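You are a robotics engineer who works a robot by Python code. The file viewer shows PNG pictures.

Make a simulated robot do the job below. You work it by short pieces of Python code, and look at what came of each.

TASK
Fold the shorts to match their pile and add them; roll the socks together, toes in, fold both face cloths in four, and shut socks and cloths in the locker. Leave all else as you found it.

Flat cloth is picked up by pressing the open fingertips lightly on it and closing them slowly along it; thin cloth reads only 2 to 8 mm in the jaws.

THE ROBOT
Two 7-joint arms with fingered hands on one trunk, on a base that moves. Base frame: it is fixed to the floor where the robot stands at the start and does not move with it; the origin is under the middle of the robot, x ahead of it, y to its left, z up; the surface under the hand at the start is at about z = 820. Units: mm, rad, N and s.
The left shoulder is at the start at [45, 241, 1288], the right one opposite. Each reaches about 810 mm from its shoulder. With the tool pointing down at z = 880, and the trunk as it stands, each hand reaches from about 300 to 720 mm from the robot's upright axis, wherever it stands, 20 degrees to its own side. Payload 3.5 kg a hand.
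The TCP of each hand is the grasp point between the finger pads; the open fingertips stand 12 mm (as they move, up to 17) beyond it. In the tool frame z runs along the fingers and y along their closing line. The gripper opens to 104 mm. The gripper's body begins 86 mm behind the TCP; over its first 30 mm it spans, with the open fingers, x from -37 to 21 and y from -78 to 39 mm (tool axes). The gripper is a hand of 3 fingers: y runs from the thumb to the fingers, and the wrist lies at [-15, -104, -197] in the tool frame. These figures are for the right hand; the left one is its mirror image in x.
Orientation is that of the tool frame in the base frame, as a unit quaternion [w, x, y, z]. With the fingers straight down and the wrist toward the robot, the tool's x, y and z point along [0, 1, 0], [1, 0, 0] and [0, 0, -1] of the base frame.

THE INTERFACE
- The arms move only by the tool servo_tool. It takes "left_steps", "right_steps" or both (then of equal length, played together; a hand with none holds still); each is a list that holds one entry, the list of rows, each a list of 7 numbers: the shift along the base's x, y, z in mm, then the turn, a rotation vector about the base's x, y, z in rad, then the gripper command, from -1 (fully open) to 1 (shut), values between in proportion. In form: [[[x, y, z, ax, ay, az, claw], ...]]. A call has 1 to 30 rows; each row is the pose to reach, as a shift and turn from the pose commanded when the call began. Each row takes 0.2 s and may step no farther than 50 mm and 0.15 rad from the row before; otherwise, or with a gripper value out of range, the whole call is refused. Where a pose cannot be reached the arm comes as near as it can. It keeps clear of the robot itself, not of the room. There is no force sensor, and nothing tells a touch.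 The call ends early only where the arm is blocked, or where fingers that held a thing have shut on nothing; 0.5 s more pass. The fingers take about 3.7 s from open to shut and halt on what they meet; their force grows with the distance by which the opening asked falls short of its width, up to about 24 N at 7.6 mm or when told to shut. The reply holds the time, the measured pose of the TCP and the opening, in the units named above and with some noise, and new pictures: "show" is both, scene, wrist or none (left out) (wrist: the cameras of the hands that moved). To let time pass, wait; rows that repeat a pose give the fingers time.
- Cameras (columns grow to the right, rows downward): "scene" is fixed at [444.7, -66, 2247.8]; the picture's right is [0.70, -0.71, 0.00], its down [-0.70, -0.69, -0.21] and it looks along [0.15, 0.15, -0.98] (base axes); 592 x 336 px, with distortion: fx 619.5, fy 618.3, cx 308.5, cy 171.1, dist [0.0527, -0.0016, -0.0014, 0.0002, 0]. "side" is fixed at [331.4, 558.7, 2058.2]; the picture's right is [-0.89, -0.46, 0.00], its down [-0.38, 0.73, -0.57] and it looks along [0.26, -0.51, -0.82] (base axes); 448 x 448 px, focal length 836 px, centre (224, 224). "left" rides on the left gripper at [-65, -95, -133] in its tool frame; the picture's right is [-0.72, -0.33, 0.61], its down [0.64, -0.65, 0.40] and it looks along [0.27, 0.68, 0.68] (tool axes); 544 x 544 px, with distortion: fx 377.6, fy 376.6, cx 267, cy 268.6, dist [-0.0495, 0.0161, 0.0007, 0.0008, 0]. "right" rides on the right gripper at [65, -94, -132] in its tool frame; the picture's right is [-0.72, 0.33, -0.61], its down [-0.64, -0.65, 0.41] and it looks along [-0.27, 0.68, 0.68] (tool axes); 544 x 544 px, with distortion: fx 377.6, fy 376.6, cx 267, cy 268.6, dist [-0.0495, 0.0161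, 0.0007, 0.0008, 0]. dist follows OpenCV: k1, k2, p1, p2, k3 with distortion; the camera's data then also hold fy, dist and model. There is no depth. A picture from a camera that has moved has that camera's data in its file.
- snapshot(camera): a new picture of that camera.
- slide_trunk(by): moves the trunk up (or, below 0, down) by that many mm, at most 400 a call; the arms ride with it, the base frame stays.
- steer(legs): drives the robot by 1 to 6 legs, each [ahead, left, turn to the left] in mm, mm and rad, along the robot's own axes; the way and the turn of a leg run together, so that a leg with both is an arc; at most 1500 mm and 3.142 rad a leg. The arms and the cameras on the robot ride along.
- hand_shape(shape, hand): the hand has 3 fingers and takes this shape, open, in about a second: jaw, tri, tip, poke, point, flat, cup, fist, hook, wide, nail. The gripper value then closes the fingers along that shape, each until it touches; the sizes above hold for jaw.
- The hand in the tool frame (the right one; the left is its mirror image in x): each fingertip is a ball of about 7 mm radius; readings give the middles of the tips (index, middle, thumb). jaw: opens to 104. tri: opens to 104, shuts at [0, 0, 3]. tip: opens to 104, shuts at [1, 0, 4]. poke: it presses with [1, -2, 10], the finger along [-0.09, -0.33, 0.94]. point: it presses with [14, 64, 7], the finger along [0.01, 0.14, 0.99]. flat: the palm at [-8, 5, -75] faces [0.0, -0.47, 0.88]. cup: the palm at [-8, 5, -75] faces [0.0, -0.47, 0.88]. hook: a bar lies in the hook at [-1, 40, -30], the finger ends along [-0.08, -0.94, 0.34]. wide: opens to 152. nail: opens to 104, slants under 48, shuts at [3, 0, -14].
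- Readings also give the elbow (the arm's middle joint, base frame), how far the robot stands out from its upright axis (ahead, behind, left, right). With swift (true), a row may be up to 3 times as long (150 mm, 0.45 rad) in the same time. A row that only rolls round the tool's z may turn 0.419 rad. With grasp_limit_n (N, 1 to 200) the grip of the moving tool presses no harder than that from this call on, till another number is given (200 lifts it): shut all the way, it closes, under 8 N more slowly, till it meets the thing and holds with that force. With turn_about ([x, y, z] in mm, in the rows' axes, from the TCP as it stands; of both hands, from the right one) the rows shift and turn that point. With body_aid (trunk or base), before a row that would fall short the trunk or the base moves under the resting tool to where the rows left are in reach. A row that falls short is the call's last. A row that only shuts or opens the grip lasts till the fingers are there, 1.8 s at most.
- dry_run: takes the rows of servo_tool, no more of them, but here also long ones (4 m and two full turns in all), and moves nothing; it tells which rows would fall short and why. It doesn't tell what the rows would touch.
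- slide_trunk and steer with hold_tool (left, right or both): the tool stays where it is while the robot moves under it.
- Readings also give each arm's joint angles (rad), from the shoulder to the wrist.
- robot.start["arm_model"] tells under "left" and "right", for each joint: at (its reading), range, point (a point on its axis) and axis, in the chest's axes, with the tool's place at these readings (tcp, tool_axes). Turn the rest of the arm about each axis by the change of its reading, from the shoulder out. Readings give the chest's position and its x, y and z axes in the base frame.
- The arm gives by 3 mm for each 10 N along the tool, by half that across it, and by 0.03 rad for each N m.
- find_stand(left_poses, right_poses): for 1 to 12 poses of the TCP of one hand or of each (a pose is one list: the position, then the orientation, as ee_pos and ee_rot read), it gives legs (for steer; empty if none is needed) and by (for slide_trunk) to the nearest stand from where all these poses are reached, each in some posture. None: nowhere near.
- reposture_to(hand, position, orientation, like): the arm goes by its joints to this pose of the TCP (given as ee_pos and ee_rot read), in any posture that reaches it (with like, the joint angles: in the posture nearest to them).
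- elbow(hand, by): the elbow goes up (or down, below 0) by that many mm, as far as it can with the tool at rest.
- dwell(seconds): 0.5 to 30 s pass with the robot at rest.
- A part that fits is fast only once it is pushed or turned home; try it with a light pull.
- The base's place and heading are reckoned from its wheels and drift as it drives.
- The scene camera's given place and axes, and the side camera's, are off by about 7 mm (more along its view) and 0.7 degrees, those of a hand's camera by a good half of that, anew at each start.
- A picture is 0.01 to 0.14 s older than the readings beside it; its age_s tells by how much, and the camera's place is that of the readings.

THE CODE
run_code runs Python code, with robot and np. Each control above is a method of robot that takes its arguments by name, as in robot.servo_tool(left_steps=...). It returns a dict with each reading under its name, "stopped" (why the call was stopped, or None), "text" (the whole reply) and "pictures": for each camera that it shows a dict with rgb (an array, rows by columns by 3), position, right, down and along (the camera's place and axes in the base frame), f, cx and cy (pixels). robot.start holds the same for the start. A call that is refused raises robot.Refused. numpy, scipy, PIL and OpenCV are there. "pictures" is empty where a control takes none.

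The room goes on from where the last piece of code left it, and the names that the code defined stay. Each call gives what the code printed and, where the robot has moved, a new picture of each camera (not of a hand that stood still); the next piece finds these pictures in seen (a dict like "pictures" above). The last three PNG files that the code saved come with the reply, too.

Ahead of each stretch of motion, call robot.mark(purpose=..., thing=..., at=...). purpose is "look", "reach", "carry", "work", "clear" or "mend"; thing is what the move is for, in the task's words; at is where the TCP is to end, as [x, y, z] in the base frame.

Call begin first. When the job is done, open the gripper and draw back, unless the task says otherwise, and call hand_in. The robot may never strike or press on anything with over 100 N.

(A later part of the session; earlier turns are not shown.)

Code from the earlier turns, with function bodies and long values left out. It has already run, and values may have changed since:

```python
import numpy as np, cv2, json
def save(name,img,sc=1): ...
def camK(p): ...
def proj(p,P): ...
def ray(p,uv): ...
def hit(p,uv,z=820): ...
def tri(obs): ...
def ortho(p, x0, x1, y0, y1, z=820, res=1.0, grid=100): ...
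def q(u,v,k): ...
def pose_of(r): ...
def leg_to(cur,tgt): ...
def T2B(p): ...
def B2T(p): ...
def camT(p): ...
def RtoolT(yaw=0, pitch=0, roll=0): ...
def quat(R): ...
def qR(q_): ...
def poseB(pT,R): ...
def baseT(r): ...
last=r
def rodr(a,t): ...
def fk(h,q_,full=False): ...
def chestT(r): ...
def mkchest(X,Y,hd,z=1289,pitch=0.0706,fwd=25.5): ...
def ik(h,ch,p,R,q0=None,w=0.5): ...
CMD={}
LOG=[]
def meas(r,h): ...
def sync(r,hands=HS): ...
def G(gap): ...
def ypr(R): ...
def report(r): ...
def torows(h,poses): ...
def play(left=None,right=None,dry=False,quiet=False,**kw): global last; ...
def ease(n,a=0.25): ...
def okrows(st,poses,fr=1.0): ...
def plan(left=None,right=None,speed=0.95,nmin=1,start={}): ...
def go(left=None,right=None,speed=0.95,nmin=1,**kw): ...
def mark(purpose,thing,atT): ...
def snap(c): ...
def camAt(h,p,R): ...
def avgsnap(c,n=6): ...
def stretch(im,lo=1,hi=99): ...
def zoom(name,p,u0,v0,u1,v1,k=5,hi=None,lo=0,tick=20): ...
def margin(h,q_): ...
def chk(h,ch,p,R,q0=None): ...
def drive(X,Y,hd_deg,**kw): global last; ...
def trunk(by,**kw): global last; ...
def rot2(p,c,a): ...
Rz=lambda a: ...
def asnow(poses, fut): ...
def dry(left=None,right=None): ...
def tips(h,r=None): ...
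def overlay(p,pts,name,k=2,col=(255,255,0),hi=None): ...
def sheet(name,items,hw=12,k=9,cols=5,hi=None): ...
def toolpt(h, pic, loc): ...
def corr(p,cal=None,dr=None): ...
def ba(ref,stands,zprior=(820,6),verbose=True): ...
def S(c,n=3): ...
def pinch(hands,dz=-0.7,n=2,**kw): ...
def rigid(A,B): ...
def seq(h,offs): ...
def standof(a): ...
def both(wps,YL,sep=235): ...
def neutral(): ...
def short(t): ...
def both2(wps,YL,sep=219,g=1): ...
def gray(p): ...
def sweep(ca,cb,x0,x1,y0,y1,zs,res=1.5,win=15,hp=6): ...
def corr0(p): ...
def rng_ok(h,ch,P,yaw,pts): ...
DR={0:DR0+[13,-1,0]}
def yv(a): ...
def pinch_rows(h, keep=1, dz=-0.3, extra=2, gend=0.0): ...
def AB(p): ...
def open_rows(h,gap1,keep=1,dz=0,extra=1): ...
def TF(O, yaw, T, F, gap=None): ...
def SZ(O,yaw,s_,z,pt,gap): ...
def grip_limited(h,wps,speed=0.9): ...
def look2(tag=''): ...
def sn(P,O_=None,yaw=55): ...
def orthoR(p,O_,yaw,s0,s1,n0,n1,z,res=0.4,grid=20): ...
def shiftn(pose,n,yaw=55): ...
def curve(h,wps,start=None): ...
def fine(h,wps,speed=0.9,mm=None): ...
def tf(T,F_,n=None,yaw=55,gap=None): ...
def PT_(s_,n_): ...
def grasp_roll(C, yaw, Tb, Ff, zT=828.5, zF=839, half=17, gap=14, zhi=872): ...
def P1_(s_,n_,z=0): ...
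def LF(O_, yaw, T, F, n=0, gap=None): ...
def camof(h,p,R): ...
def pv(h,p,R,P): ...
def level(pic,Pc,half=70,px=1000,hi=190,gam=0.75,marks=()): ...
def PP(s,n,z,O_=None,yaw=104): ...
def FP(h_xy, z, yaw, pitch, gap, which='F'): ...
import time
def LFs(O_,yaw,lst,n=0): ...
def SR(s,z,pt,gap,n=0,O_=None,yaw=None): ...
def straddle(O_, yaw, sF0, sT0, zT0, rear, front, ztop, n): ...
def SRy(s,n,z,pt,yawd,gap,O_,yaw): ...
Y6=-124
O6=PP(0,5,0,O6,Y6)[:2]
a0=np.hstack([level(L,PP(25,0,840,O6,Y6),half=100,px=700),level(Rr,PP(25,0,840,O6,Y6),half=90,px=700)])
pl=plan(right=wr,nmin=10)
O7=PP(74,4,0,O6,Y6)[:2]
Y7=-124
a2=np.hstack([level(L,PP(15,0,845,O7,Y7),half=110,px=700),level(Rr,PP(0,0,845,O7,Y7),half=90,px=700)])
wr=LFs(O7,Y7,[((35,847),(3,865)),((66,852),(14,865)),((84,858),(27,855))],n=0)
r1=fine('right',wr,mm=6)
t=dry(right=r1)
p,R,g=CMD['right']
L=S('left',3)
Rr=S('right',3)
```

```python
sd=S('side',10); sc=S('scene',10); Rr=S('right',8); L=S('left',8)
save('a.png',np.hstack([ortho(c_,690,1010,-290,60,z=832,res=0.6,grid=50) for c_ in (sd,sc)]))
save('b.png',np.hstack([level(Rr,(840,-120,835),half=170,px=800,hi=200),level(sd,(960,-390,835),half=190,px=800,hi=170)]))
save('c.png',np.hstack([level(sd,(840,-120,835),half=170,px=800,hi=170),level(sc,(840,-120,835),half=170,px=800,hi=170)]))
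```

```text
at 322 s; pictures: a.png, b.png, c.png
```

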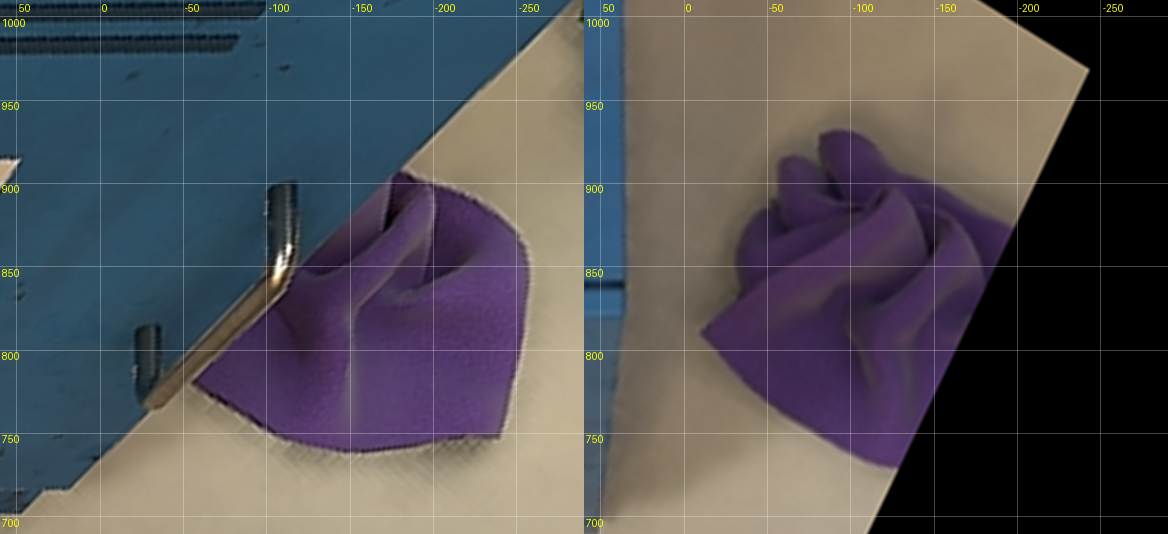

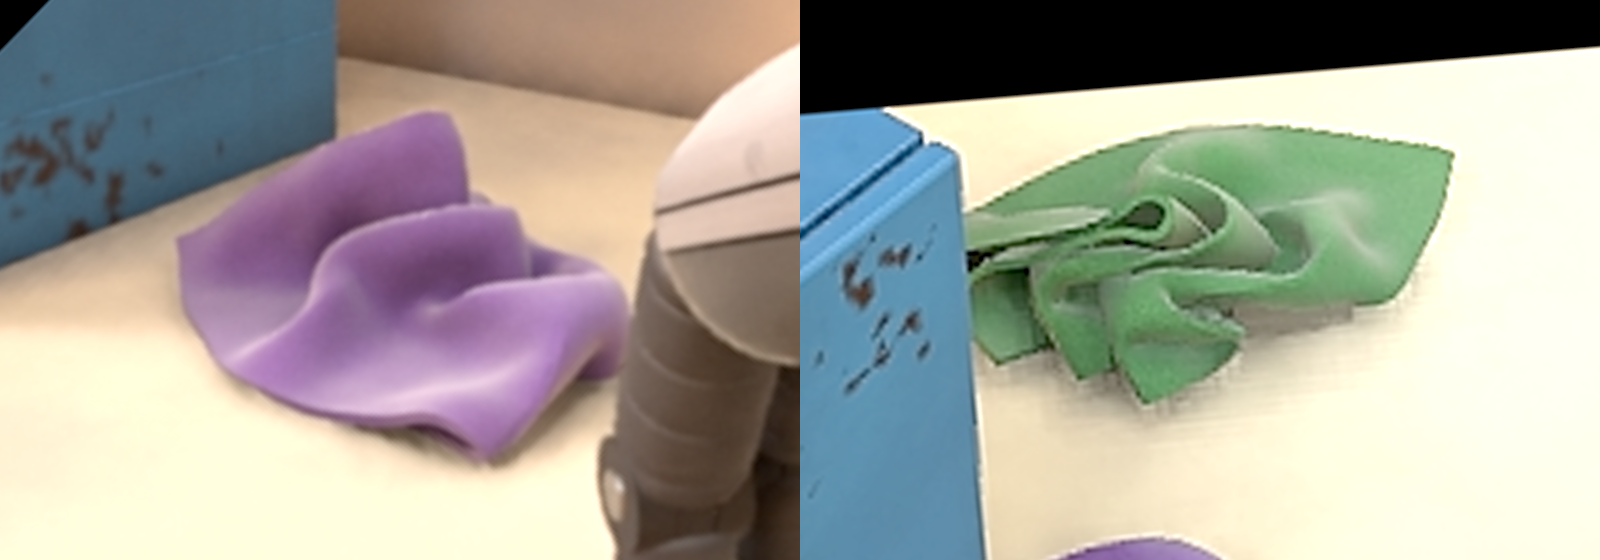

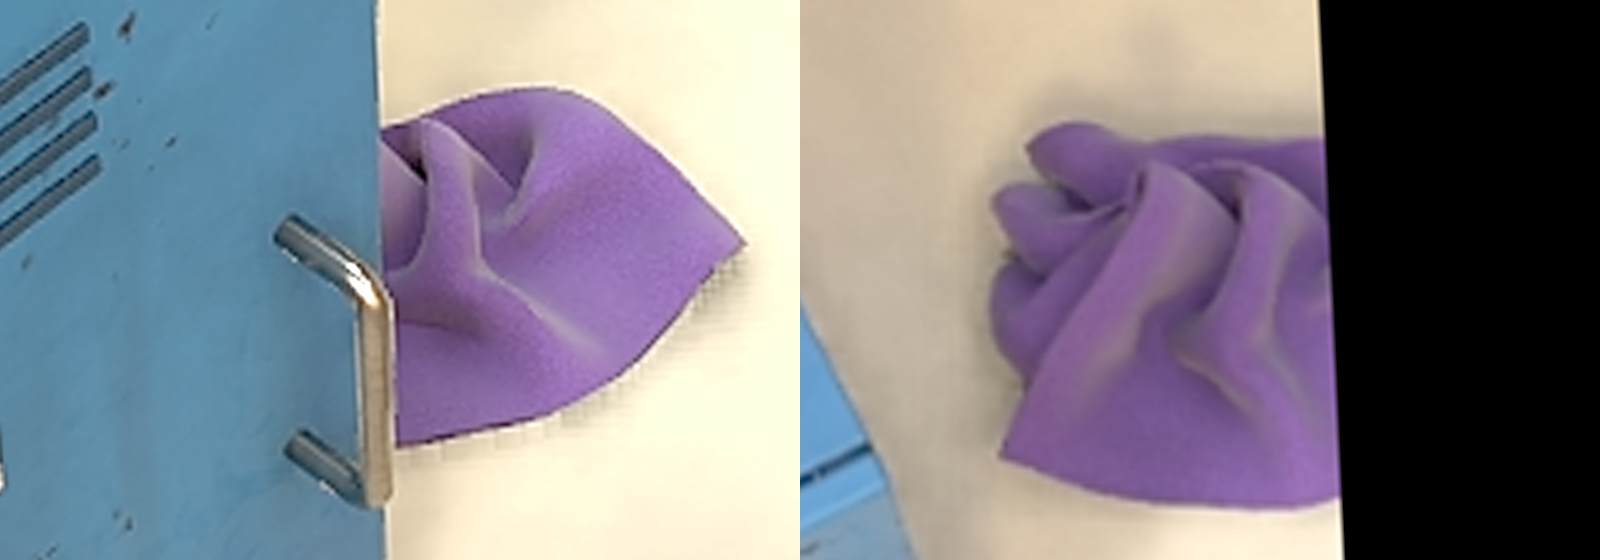

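```python
zoom('a.png',Rr,250,70,380,220,k=6,hi=200); zoom('b.png',sc,465,255,550,336,k=10,hi=170)
print(hit(sd,(367,25),822), proj(sd,np.array([920,-525,822.])))
print(proj(sc,np.array([810,-12,832.])))
X_,e_=tri([(sc,proj(sc,np.array([810,-11,832.]))),(Rr,(285,87))]); print(np.round(X_),e_)
qr0=np.array([1.2,0.7,-1.3,1.5,1.6,-1.1,-0.7]); ql0=qr0.copy()
for X,Y,hd in [(260,-250,0),(260,-300,0),(270,-300,10),(270,-330,15),(250,-280,10)]:
    c2=mkchest(X,Y,np.radians(hd),1188,0.142,50); print('stand',X,Y,hd)
    for h,pp,yw,pt in [('right',(815,-22,860),20,30),('right',(815,-22,860),45,30),('right',(815,-22,860),45,0),('right',(920,-520,835),20,0),('right',(750,-350,1260),20,30),('right',(620,-500,835),20,10),('left',(620,-220,835),-20,10),('left',(800,-220,990),-10,20),('left',(620,-220,1140),-10,30),('right',(620,-520,1140),10,30)]:
        q_,e=ik(h,c2,np.array(pp,float),RtoolT(yw,pt),qr0); _,_,pts=fk(h,q_,True); E=c2[0]+c2[1]@pts[3]
        print('  ',h[0],pp,yw,pt,'e',round(e),'m',round(margin(h,q_),2),'elb',np.round(E))
```

```text
[ 925.65518894 -541.48542731  822.        ] [363.88199077  29.90975673]
[474.61894202 270.86441635]
[812. -13. 837.] [3.4, 3.4]
stand 260 -250 0
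   r (815, -22, 860) 20 30 e 0 m 0.05 elb [ 545. -360. 1016.]
   r (815, -22, 860) 45 30 e 0 m 0.12 elb [ 518. -385.  972.]
   r (815, -22, 860) 45 0 e 18 m 0.03 elb [ 588. -354. 1104.]
   r (920, -520, 835) 20 0 e 0 m 1.05 elb [ 563. -651. 1077.]
   r (750, -350, 1260) 20 30 e 0 m 0.34 elb [ 584. -653. 1211.]
   r (620, -500, 835) 20 10 e 0 m 0.06 elb [ 369. -784. 1122.]
   l (620, -220, 835) -20 10 e 0 m 0.19 elb [424.  94. 916.]
   l (800, -220, 990) -10 20 e 0 m 0.46 elb [ 584.   83. 1049.]
   l (620, -220, 1140) -10 30 e 29 m 0.03 elb [ 597.   34. 1322.]
   r (620, -520, 1140) 10 30 e 74 m 0.03 elb [ 289. -787. 1230.]
stand 260 -300 0
   r (815, -22, 860) 20 30 e 36 m 0.03 elb [ 556. -404. 1036.]
   r (815, -22, 860) 45 30 e 0 m 0.03 elb [ 558. -404. 1040.]
   r (815, -22, 860) 45 0 e 55 m 0.03 elb [ 587. -404. 1100.]
   r (920, -520, 835) 20 0 e 0 m 0.97 elb [ 572. -680. 1068.]
   r (750, -350, 1260) 20 30 e 0 m 0.37 elb [ 600. -668. 1234.]
   r (620, -500, 835) 20 10 e 1 m 0.03 elb [ 350. -799. 1028.]
   l (620, -220, 835) -20 10 e 0 m 0.1 elb [399.  91. 931.]
   l (800, -220, 990) -10 20 e 0 m 0.39 elb [ 559.   71. 1037.]
   l (620, -220, 1140) -10 30 e 58 m 0.03 elb [ 568.   40. 1343.]
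   r (620, -520, 1140) 10 30 e 89 m 0.03 elb [ 457. -815. 1169.]
stand 270 -300 10
   r (815, -22, 860) 20 30 e 0 m 0.1 elb [ 578. -371. 1014.]
   r (815, -22, 860) 45 30 e 0 m 0.16 elb [ 543. -402.  960.]
   r (815, -22, 860) 45 0 e 1 m 0.03 elb [ 613. -345. 1109.]
   r (920, -520, 835) 20 0 e 0 m 1.07 elb [ 588. -711. 1068.]
   r (750, -350, 1260) 20 30 e 0 m 0.18 elb [ 652. -652. 1227.]
   r (620, -500, 835) 20 10 e 29 m 0.03 elb [ 365. -801. 1061.]
   l (620, -220, 835) -20 10 e 0 m 0.2 elb [369.  72. 918.]
   l (800, -220, 990) -10 20 e 0 m 0.54 elb [ 532.   56. 1026.]
   l (620, -220, 1140) -10 30 e 37 m 0.03 elb [ 548.   65. 1310.]
   r (620, -520, 1140) 10 30 e 113 m 0.03 elb [ 383. -826. 1219.]
stand 270 -330 15
   r (815, -22, 860) 20 30 e 0 m 0.1 elb [ 592. -372. 1026.]
   r (815, -22, 860) 45 30 e 0 m 0.22 elb [ 572. -419.  970.]
   r (815, -22, 860) 45 0 e 0 m 0.03 elb [ 616. -345. 1111.]
   r (920, -520, 835) 20 0 e 0 m 0.96 elb [ 604. -735. 1069.]
   r (750, -350, 1260) 20 30 e 0 m 0.12 elb [ 678. -651. 1241.]
   r (620, -500, 835) 20 10 e 41 m 0.03 elb [ 406. -819. 1057.]
   l (620, -220, 835) -20 10 e 0 m 0.22 elb [356.  71. 935.]
   l (800, -220, 990) -10 20 e 0 m 0.59 elb [ 510.   55. 1049.]
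   l (620, -220, 1140) -10 30 e 36 m 0.03 elb [ 512.   84. 1280.]
   r (620, -520, 1140) 10 30 e 127 m 0.03 elb [ 508. -826. 1210.]
stand 250 -280 10
   r (815, -22, 860) 20 30 e 0 m 0.17 elb [ 571. -369. 1014.]
   r (815, -22, 860) 45 30 e 0 m 0.21 elb [ 533. -396.  961.]
   r (815, -22, 860) 45 0 e 0 m 0.07 elb [ 599. -336. 1104.]
   r (920, -520, 835) 20 0 e 0 m 1.19 elb [ 577. -687. 1076.]
   r (750, -350, 1260) 20 30 e 0 m 0.25 elb [ 621. -655. 1220.]
   r (620, -500, 835) 20 10 e 14 m 0.03 elb [ 429. -797. 1143.]
   l (620, -220, 835) -20 10 e 0 m 0.28 elb [390.  87. 930.]
   l (800, -220, 990) -10 20 e 0 m 0.59 elb [ 525.   56. 1034.]
   l (620, -220, 1140) -10 30 e 15 m 0.03 elb [ 563.   65. 1214.]
   r (620, -520, 1140) 10 30 e 96 m 0.03 elb [ 312. -800. 1233.]
at 322 s; pictures: a.png, b.png
```

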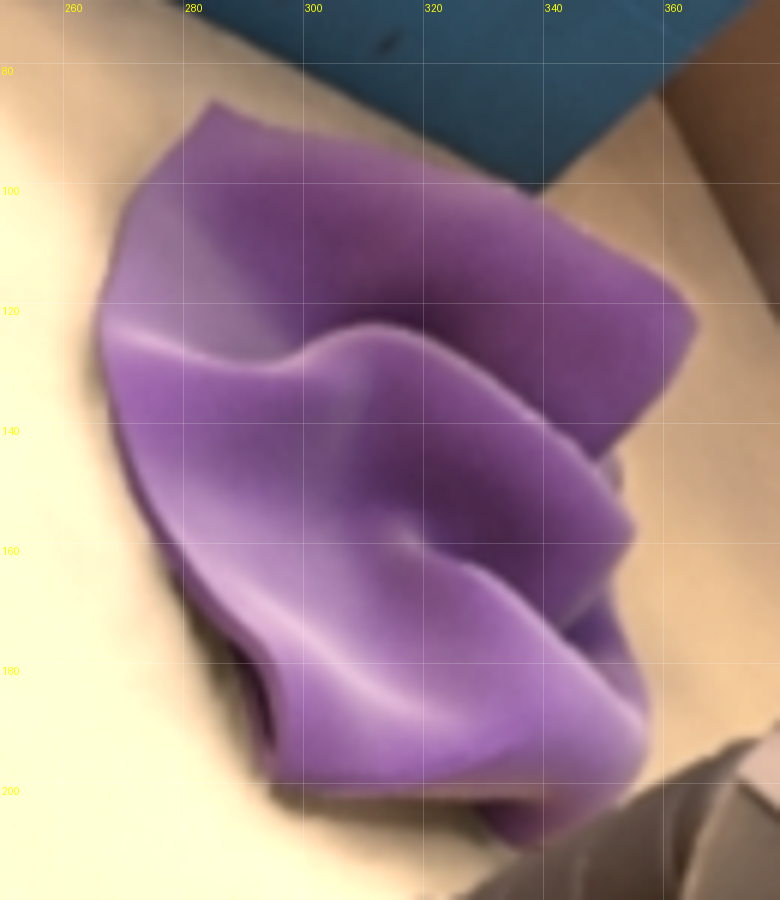

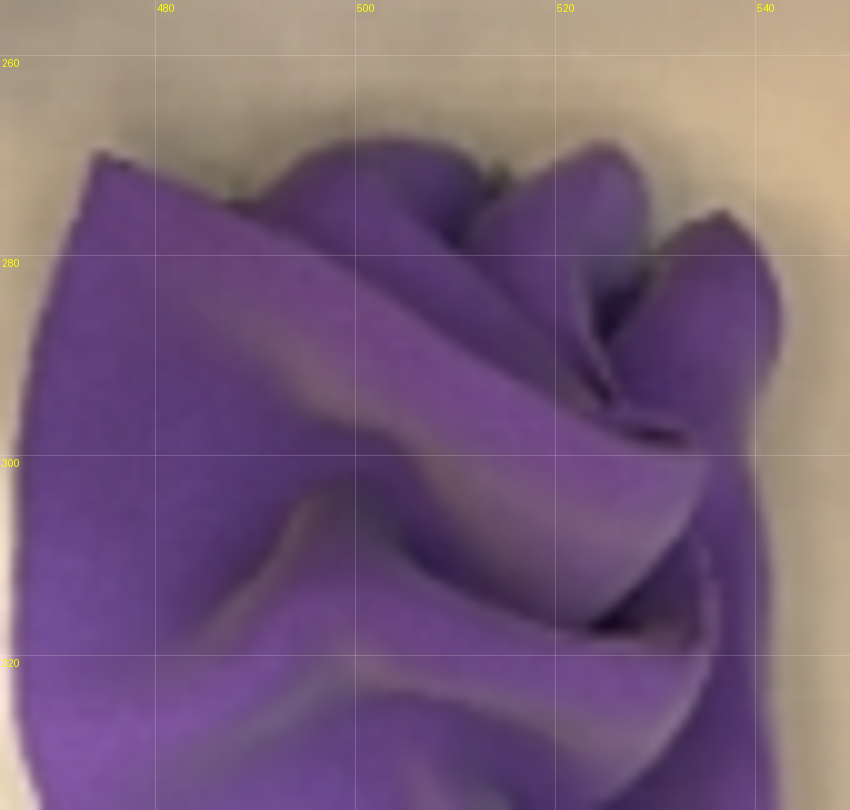

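```python
ROLL=PP(25,0,840,O7,Y7); print(ROLL)
Rb=Rr; Lb=L
mark('reach','green face cloth',(648,-810,935))
r=drive(235,-420,0); STAND=6
L=S('left',6); Rr=S('right',6)
save('a.png',np.hstack([L['rgb'],Rr['rgb']]),1.3)
print(DR.keys())
```

```text
[ 512.56649165 -406.95296806  840.        ]
leg [ 122.744 -400.166   -0.02 ]
L [ 624.5 -406.6  889.8] ypr [-59.1  29.9   0.2] err [0. 0. 0.] gap 0.0 q [ 1.02  0.82 -1.52  2.25  0.1  -0.52  0.9 ] elb [ 479.   34. 1041.]
R [ 637.9 -804.1  934.8] ypr [44.1  3.   0. ] err [0. 0. 0.] gap 41.3 q [-0.55  1.35  0.62  1.99  1.76 -0.97 -0.61] elb [ 291. -945. 1132.]
t 325.0 base [ 235.026 -407.085    0.005] chest [ 284.4 -406.7 1188.7]
dict_keys([0])
at 325 s; pictures: scene, right, left, side, a.png
```

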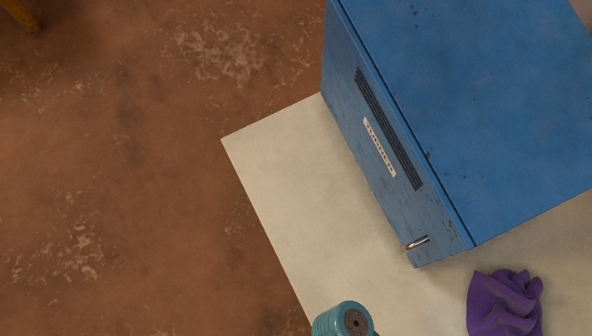

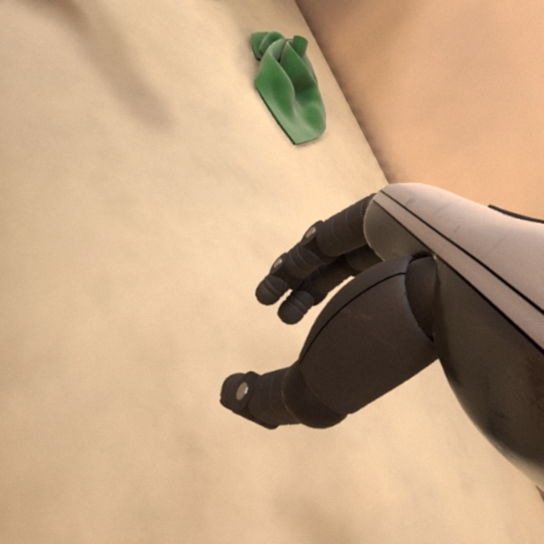

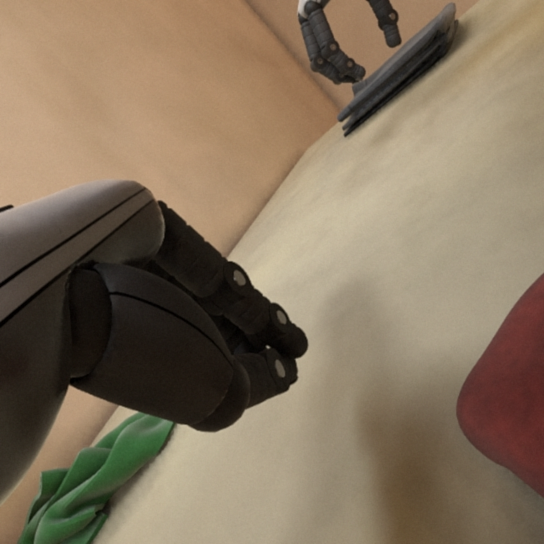

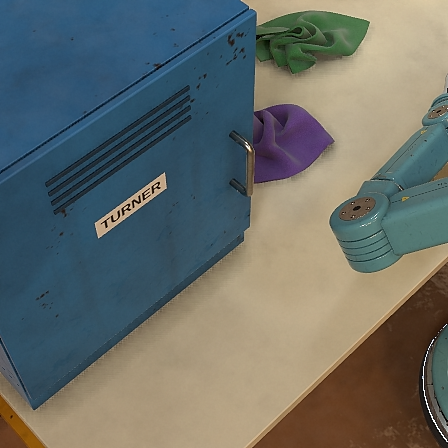

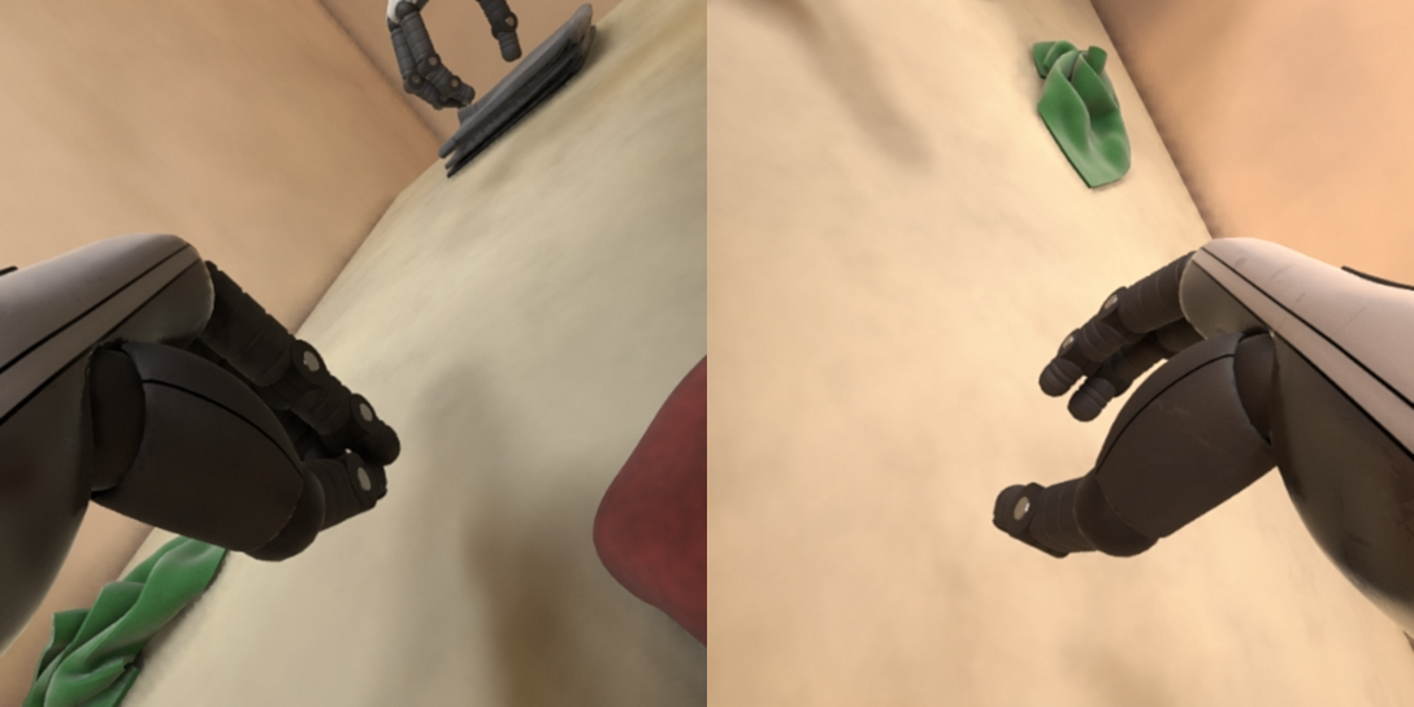

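```python
G1=hit(Rr,(296,144),823); print(G1)
Ra=Rr
wr=[(np.array([780,-680,945.]),RtoolT(45,3),G(38)),(np.array([G1[0]-8,G1[1]-6,895.]),RtoolT(45,2),G(34))]
wl=[(np.array([640,-360,930.]),RtoolT(-45,22),G(10)),(np.array([690,-290,965.]),RtoolT(-28,12),G(30))]
pl=plan(right=wr,left=wl,nmin=8); t=dry(**pl); print(len(pl['right']),t); assert 'short' not in t
mark('reach','green face cloth',wr[-1][0]); play(**pl)
L=S('left',6); Rr=S('right',6)
save('a.png',np.hstack([ortho(c_,840,1120,-600,-240,z=826,res=0.5,grid=50) for c_ in (Rr,L)]))
save('b.png',np.hstack([level(Rr,(960,-440,830),half=170,px=800),level(L,(960,-420,830),half=170,px=800)]))
```

```text
[ 926.71309551 -515.48989474  823.        ]
11 right hand would fall short: row 8, 9, 10, 11 (row 8: joint 1, 2 at its end (1 is at the shoulder); short by 5.0 mm and 0.0 rad; another posture of the arm reaches the last pose; with body_aid the robot looks f
Traceback (most recent call last):
  File "code128", line 5, in <module>
    pl=plan(right=wr,left=wl,nmin=8); t=dry(**pl); print(len(pl['right']),t); assert 'short' not in t
                                                                                     ^^^^^^^^^^^^^^^^
AssertionError
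at 325 s; pictures: scene, side
```

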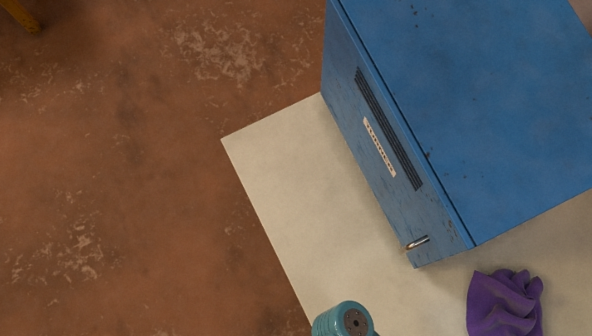

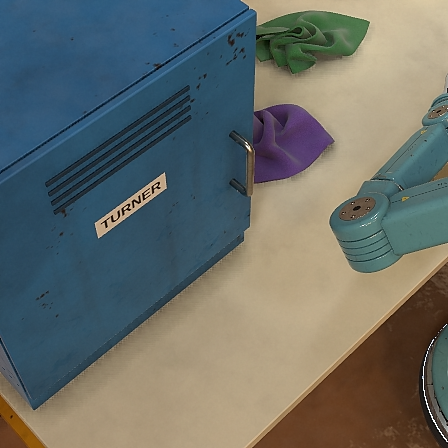

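```python
tg=(np.array([G1[0]-8,G1[1]-6,895.]),RtoolT(45,2),G(34))
for via in [[(np.array([700,-700,900.]),RtoolT(45,15),G(38))],[(np.array([660,-660,900.]),RtoolT(50,20),G(38))],[(np.array([800,-780,890.]),RtoolT(40,20),G(38))],[(np.array([760,-700,880.]),RtoolT(30,25),G(38))],[(np.array([640,-650,950.]),RtoolT(50,0),G(38))],[(np.array([680,-600,980.]),RtoolT(45,-5),G(38))]]:
    pl=plan(right=via+[tg],nmin=8); print(via[0][0],len(pl['right']),dry(**pl)[:150])
ch=chestT(last); q_,t=chk('right',ch,tg[0],tg[1],qr0); print(t)
q1=np.array(last['right_joint angles'])
for a in np.linspace(0,1,9):
    pp,RR=fk('right',q1*(1-a)+q_*a); print(np.round(ch[0]+ch[1]@pp),np.round(ypr(ch[1]@RR)))
```

```text
[ 700. -700.  900.] 11 right hand would fall short: row 9, 10, 11 (row 9: joint 1, 2 at its end (1 is at the shoulder); short by 44.0 mm and 0.035 rad; another posture of th
[ 660. -660.  900.] 14 right hand would fall short: row 11, 12, 13, 14 (row 11: joint 2, 5 at its end (1 is at the shoulder); short by 48.0 mm and 0.052 rad; another posture
[ 800. -780.  890.] 15 right hand would fall short: row 5, 6, 7, 8, 9, 10, 11, 12, 13, 14, 15 (row 5: joint 1, 5 at its end (1 is at the shoulder); short by 5.0 mm and 0.017
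[ 760. -700.  880.] 11 right hand would fall short: row 8, 9, 10, 11 (row 8: joint 1 at its end (1 is at the shoulder); short by 20.0 mm and 0.035 rad; another posture of th
[ 640. -650.  950.] 16 right hand would fall short: row 13, 14, 15, 16 (row 13: joint 1, 2 at its end (1 is at the shoulder); short by 25.0 mm and 0.0 rad; another posture o
[ 680. -600.  980.] 15 right hand would fall short: row 12, 13, 14, 15 (row 12: joint 1, 2 at its end (1 is at the shoulder); short by 22.0 mm and 0.0 rad; another posture o
r e=0 m=0.71 q=[ 1.42  0.31 -1.27  0.81  1.48 -0.89 -0.41] elb=[ 314. -306.  -35.] wr=[ 574. -205.  -19.]
[ 637. -804.  934.] [44.  3.  0.]
[ 654. -827.  901.] [33.  7.  6.]
[ 677. -819.  861.] [26.  9. 13.]
[ 710. -780.  825.] [23. 10. 20.]
[ 751. -720.  803.] [24. 10. 24.]
[ 792. -651.  800.] [29.  9. 25.]
[ 832. -588.  813.] [35.  7. 21.]
[ 873. -542.  843.] [41.  5. 13.]
[ 919. -522.  895.] [45.  2. -0.]
at 325 s; pictures: scene, side
```

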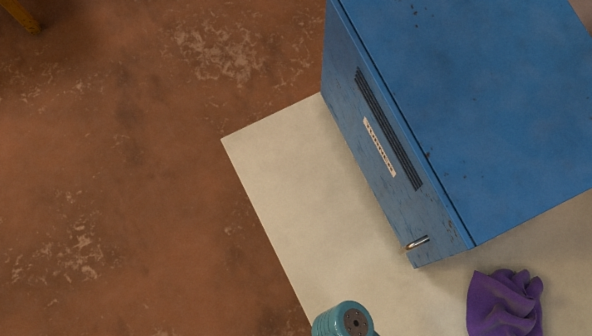

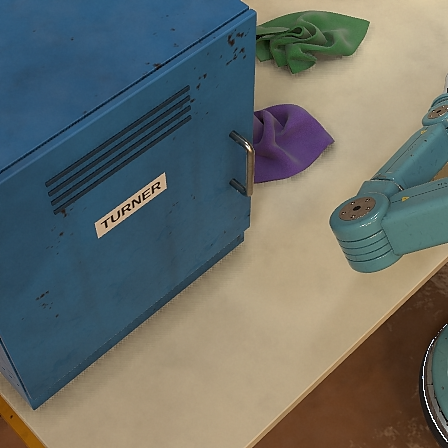

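```python
pm=np.array([880,-560,945.]); Rm=RtoolT(45,3)
q_,t=chk('right',ch,pm,Rm,qr0); print(t)
pb=poseB(pm,Rm)
mark('reach','green face cloth',tg[0])
try:
    r=robot.reposture_to(hand='right',position=pb[:3],orientation=pb[3:],like=[float(v) for v in q_]); last=r; LOG.append(r); sync(r,['right']); report(r)
    Ra=S('right',5)
    pl=plan(right=[tg],left=wl,nmin=6); t=dry(**pl); print(len(pl['right']),t); assert 'short' not in t
    play(**pl)
    L=S('left',6); Rr=S('right',6)
    save('a.png',np.hstack([ortho(c_,840,1120,-600,-240,z=826,res=0.5,grid=50) for c_ in (Ra,Rr)]))
    save('b.png',np.hstack([level(Ra,(960,-440,830),half=170,px=800),level(L,(960,-420,830),half=170,px=800)]))
except robot.Refused as e: print('refused',e)
```

```text
r e=0 m=0.97 q=[ 1.42  0.57 -1.22  1.23  1.42 -0.98 -0.22] elb=[ 287. -380.  -30.] wr=[ 527. -246.   23.]
L [ 624.4 -406.7  889.8] ypr [-59.1  30.    0.2] err [-0.1 -0.1  0. ] gap 0.0 q [ 1.02  0.82 -1.52  2.25  0.1  -0.52  0.9 ] elb [ 479.   34. 1041.]
R [ 880.2 -560.9  944.9] ypr [45.1  3.  -0.1] err [0. 0. 0.] gap 41.7 q [ 1.4   0.56 -1.16  1.23  1.38 -1.01 -0.23] elb [ 564. -785. 1112.]
t 328.8 base [ 235.125 -407.368    0.005] chest [ 284.3 -406.9 1188.6]
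7 every row is in reach
L [ 689.6 -289.8  965.5] ypr [-27.9  11.9  -0.1] err [-0.4  0.2  0.5] gap 26.1 q [ 1.34  0.93 -1.36  2.36  0.65 -1.16  1.03] elb [ 494.   59. 1118.]
R [ 918.6 -521.1  895.2] ypr [44.8  2.   0. ] err [-0.1  0.4  0.2] gap 35.1 q [ 1.39  0.3  -1.16  0.81  1.39 -0.93 -0.41] elb [ 589. -709. 1101.]
t 330.7 base [ 235.125 -407.368    0.005] chest [ 284.3 -406.9 1188.6]
at 331 s; pictures: scene, right, left, side, a.png, b.png
```

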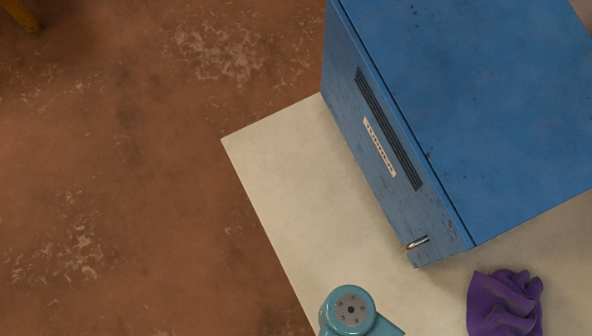

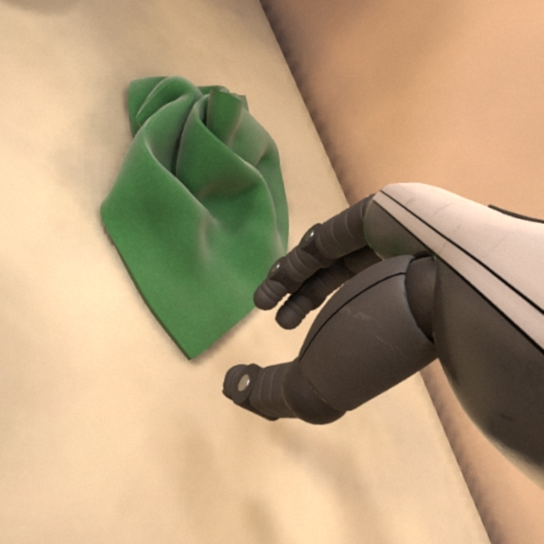

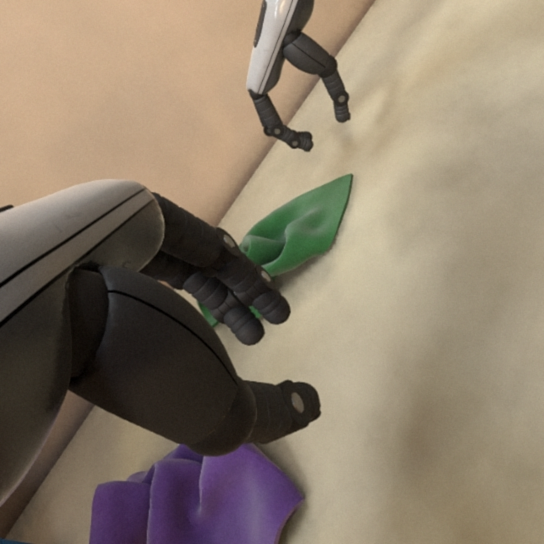

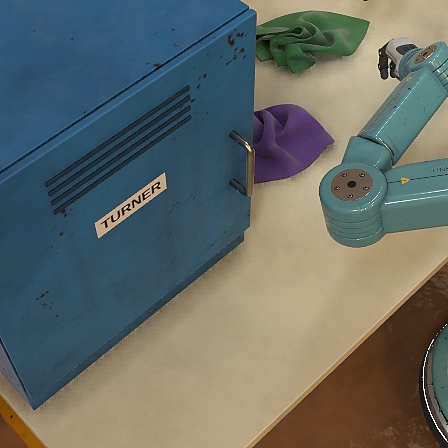

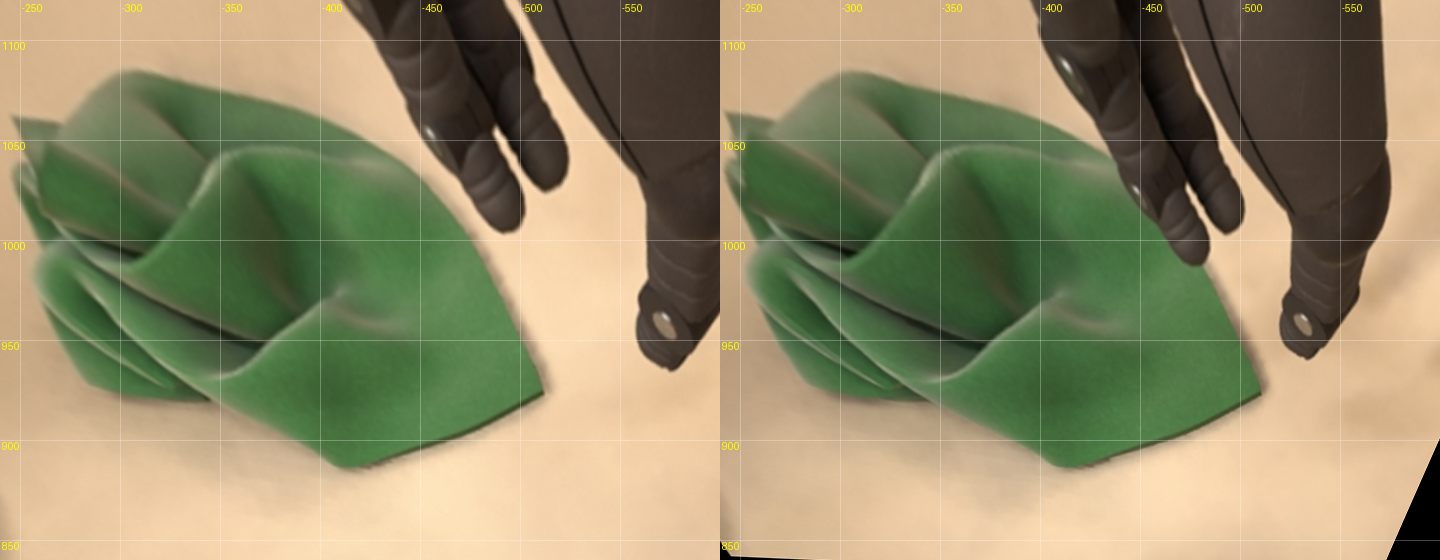

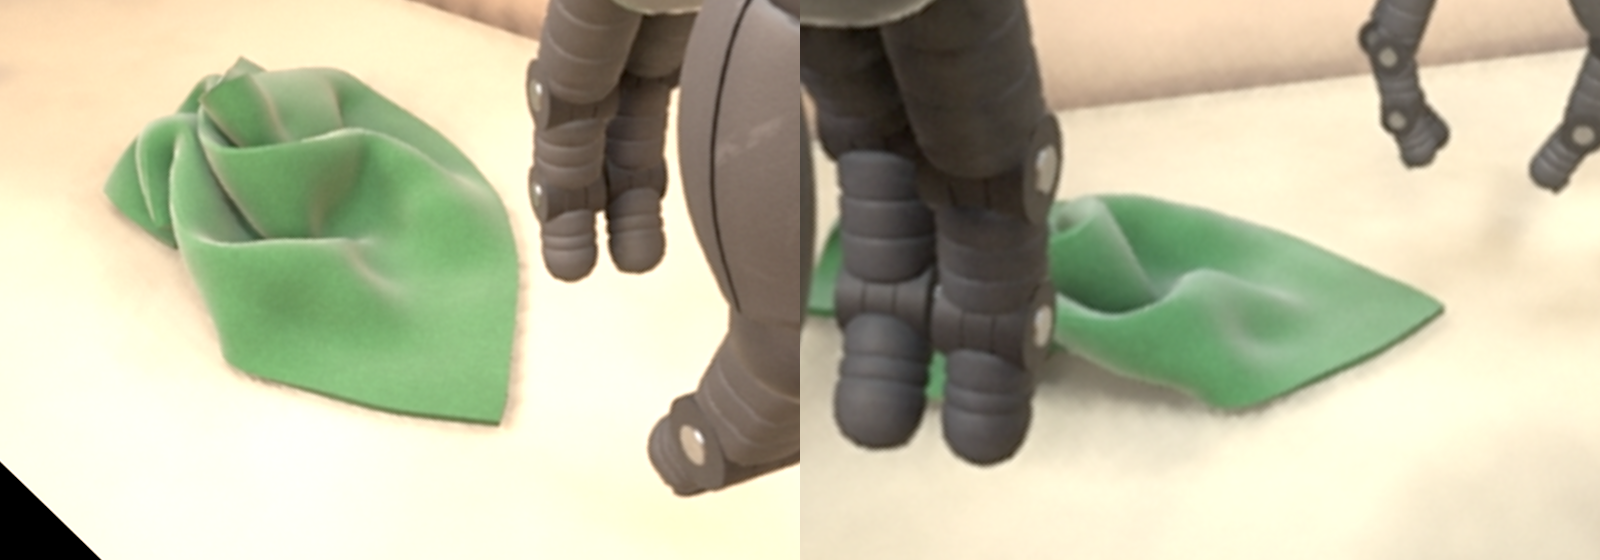

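```python
pg=(np.array([929.5,-487,831.0]),RtoolT(40,1.5),G(24))
wr=[(pg[0]+[0,-3,22],pg[1],G(25)),pg]
pl=plan(right=wr,nmin=6); t=dry(**pl); print(len(pl['right']),t); assert 'short' not in t
mark('reach','green face cloth',pg[0]); play(**pl)
play(right=pinch_rows('right',keep=0,dz=0,extra=2))
print(last['right_fingertips'])
p,R,g=CMD['right']
mark('work','green face cloth',(800,-560,1270))
go(right=[(p+[-2,-2,20],RtoolT(40,4),1.0),(p+[-15,-10,70],RtoolT(38,10),1.0)],nmin=4)
Rr=S('right',3); L=S('left',3); save('a.png',np.hstack([level(Rr,CMD['right'][0],half=70,px=700),level(L,CMD['right'][0]+[0,30,-20],half=120,px=700)]))
```

```text
6 every row is in reach
L [ 688.9 -290.   965.8] ypr [-27.9  12.   -0.2] err [-1.1 -0.   0.8] gap 26.1 q [ 1.34  0.93 -1.36  2.36  0.65 -1.16  1.03] elb [ 494.   59. 1118.]
R [ 929.5 -485.9  834.4] ypr [40.1  1.7  0.2] err [0.  1.1 3.4] gap 23.8 q [ 1.35  0.05 -1.14  0.42  1.37 -0.78 -0.52] elb [ 592. -636. 1089.]
t 332.3 base [ 235.125 -407.368    0.005] chest [ 283.6 -406.8 1188.8]
L [ 689.2 -290.1  965.5] ypr [-27.9  11.9  -0.1] err [-0.8 -0.1  0.5] gap 26.1 q [ 1.34  0.93 -1.36  2.36  0.65 -1.15  1.03] elb [ 494.   59. 1118.]
R [ 930.1 -485.7  833.5] ypr [40.1  1.8  0.2] err [0.6 1.3 2.5] gap 5.9 q [ 1.35  0.05 -1.14  0.42  1.37 -0.78 -0.52] elb [ 592. -636. 1089.]
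t 334.3 base [ 235.158 -407.463    0.005] chest [ 284.  -407.  1188.7]
[[13.8, 6.1, 2.5], [-11.8, 7.5, 1.3], [2.0, -1.9, 0.5]]
L [ 689.5 -289.9  965.4] ypr [-27.9  11.9  -0.1] err [-0.5  0.1  0.4] gap 26.1 q [ 1.34  0.93 -1.36  2.36  0.65 -1.16  1.03] elb [ 494.   60. 1118.]
R [ 914.  -496.3  901.4] ypr [37.8  9.8 -0. ] err [-0.5  0.7  0.4] gap 0.8 q [ 1.33  0.39 -1.23  1.1   1.19 -0.76 -0.02] elb [ 576. -738. 1088.]
t 335.9 base [ 235.125 -407.368    0.005] chest [ 284.5 -406.8 1188.4]
at 336 s; pictures: scene, right, side, a.png
```

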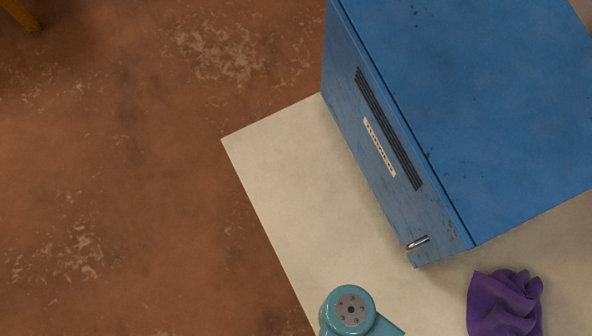

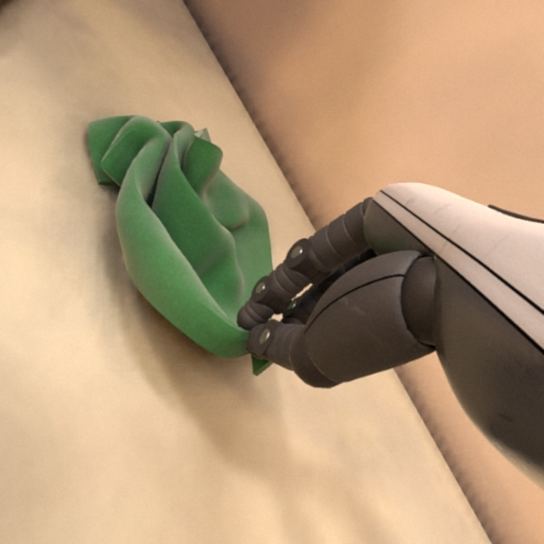

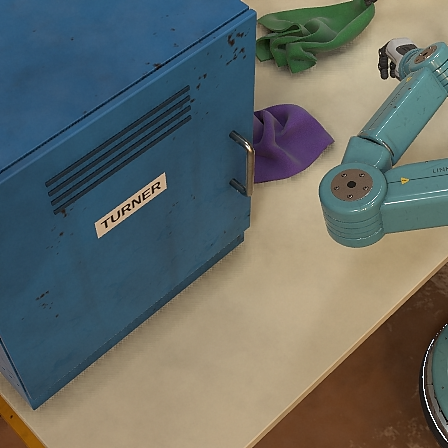

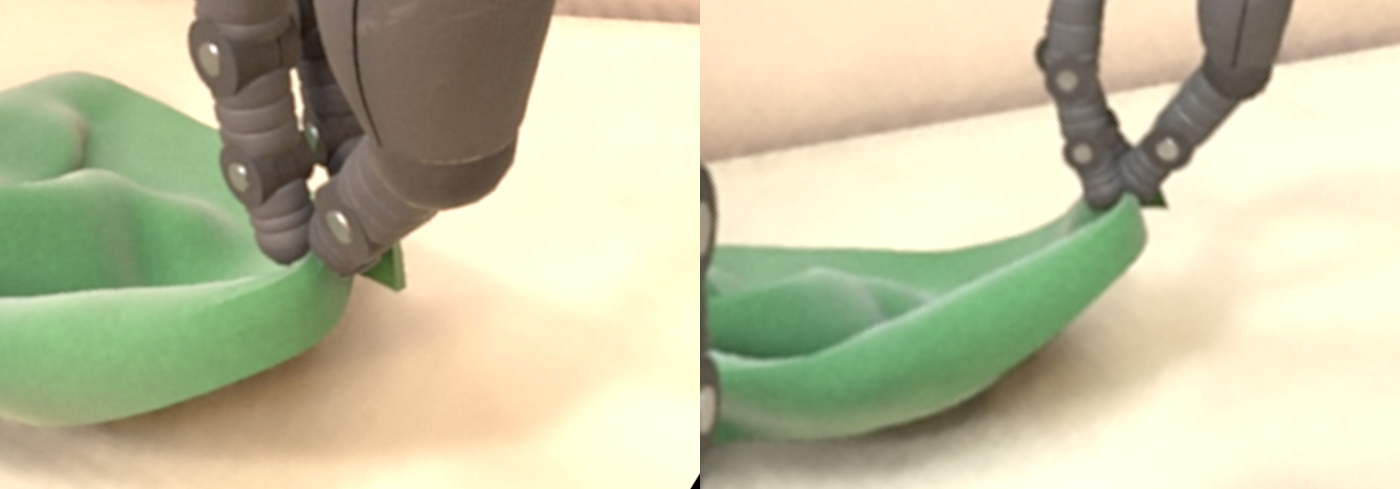

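```python
wr=[(np.array([890,-505,1040.]),RtoolT(35,18),1.0),(np.array([820,-545,1255.]),RtoolT(28,28),1.0)]
pl=plan(right=wr,nmin=14); t=dry(**pl); print(len(pl['right']),t); assert 'short' not in t
mark('work','green face cloth',wr[-1][0]); play(**pl)
time.sleep(2)
L=S('left',1); Rr=S('right',1)
save('a.png',level(L,(820,-530,1000),half=280,px=1100))
```

```text
14 every row is in reach
L [ 689.6 -290.   965.3] ypr [-27.9  11.9  -0.1] err [-0.4  0.   0.3] gap 26.1 q [ 1.34  0.93 -1.36  2.36  0.64 -1.15  1.03] elb [ 494.   59. 1118.]
R [ 819.4 -544.5 1255.4] ypr [27.8 27.8  0.3] err [-0.6  0.5  0.4] gap 0.0 q [ 1.75  0.74 -0.94  1.79  1.16 -1.22  0.54] elb [ 543. -833. 1212.]
t 339.3 base [ 235.125 -407.368    0.005] chest [ 284.4 -406.8 1188.9]
at 343 s; pictures: scene, right, side, a.png
```

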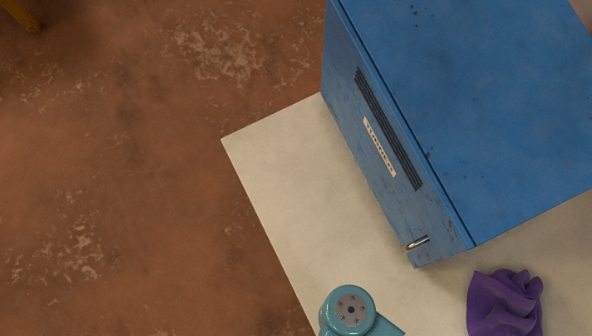

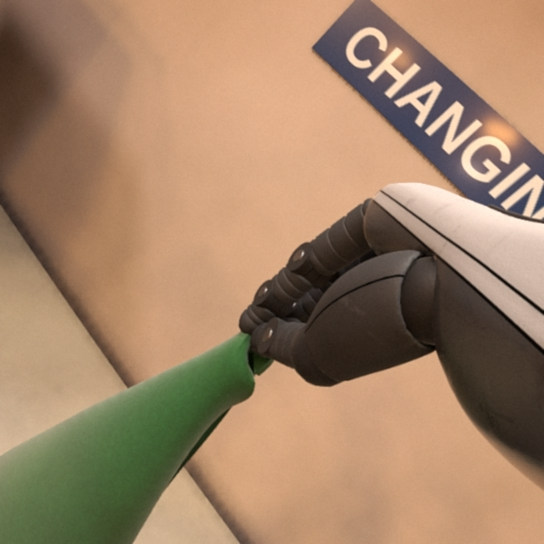

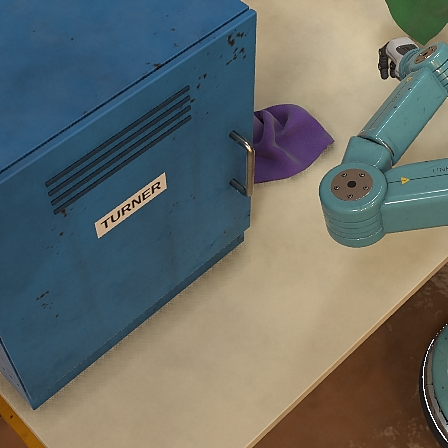

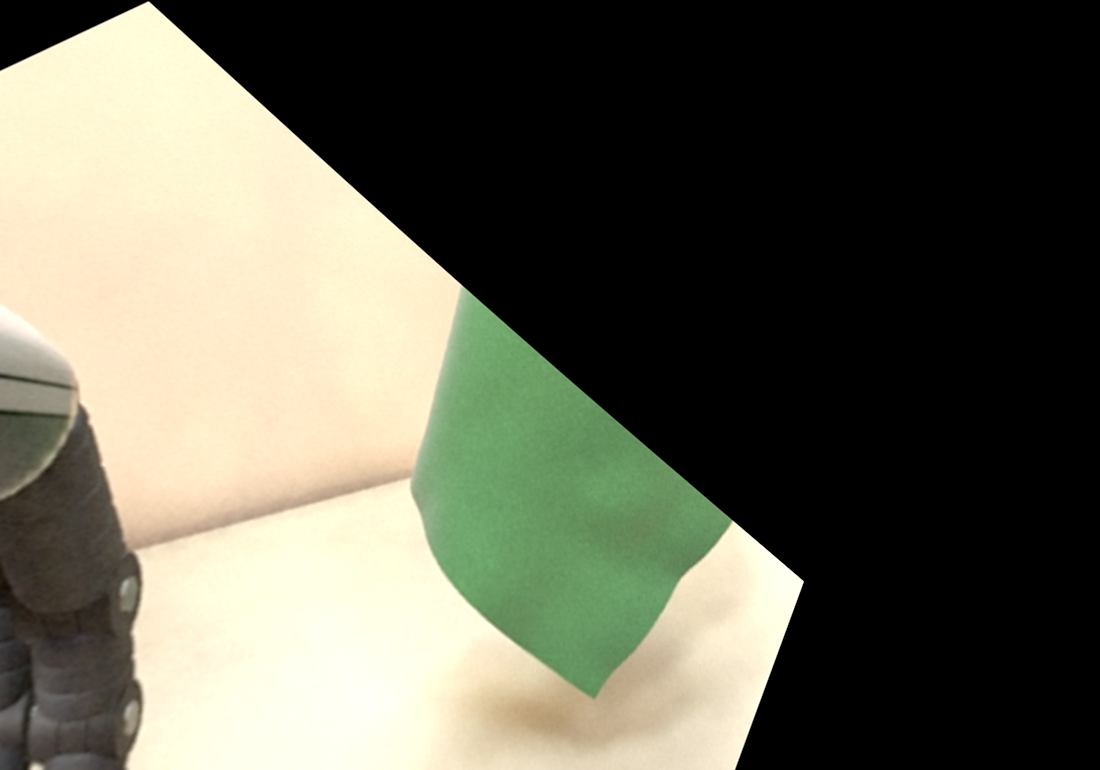

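```python
wr=[(np.array([900,-620,1262.]),RtoolT(28,28),1.0),(np.array([935,-655,1250.]),RtoolT(28,28),1.0)]
wl=[(np.array([660,-170,985.]),RtoolT(-40,14),G(26))]
pl=plan(right=wr,left=wl,nmin=9); t=dry(**pl); print(len(pl['right']),t); assert 'short' not in t
mark('work','green face cloth',(690,-400,880)); play(**pl,quiet=True)
wr=[(np.array([905,-625,1190.]),RtoolT(28,26),1.0),(np.array([820,-540,1060.]),RtoolT(30,20),1.0),(np.array([740,-455,950.]),RtoolT(32,14),1.0)]
pl=plan(right=wr,nmin=16); t=dry(**pl); print(len(pl['right']),t); assert 'short' not in t
play(**pl)
L=S('left',2); Rr=S('right',2)
save('a.png',level(L,(830,-540,860),half=280,px=1100))
```

```text
9 every row is in reach
16 every row is in reach
L [ 660.  -170.2  985.4] ypr [-39.9  14.1   0.1] err [ 0.  -0.2  0.4] gap 24.2 q [ 1.35  1.48 -1.34  2.36  1.22 -0.63  0.3 ] elb [ 355.  132. 1174.]
R [ 739.5 -454.   949.6] ypr [31.9 13.9  0.4] err [-0.5  1.  -0.4] gap 0.0 q [ 1.18  0.65 -1.22  2.09  0.58 -1.15  0.85] elb [ 532. -808. 1066.]
t 353.8 base [ 235.125 -407.368    0.005] chest [ 284.2 -406.9 1189.3]
at 354 s; pictures: scene, right, left, side, a.png
```

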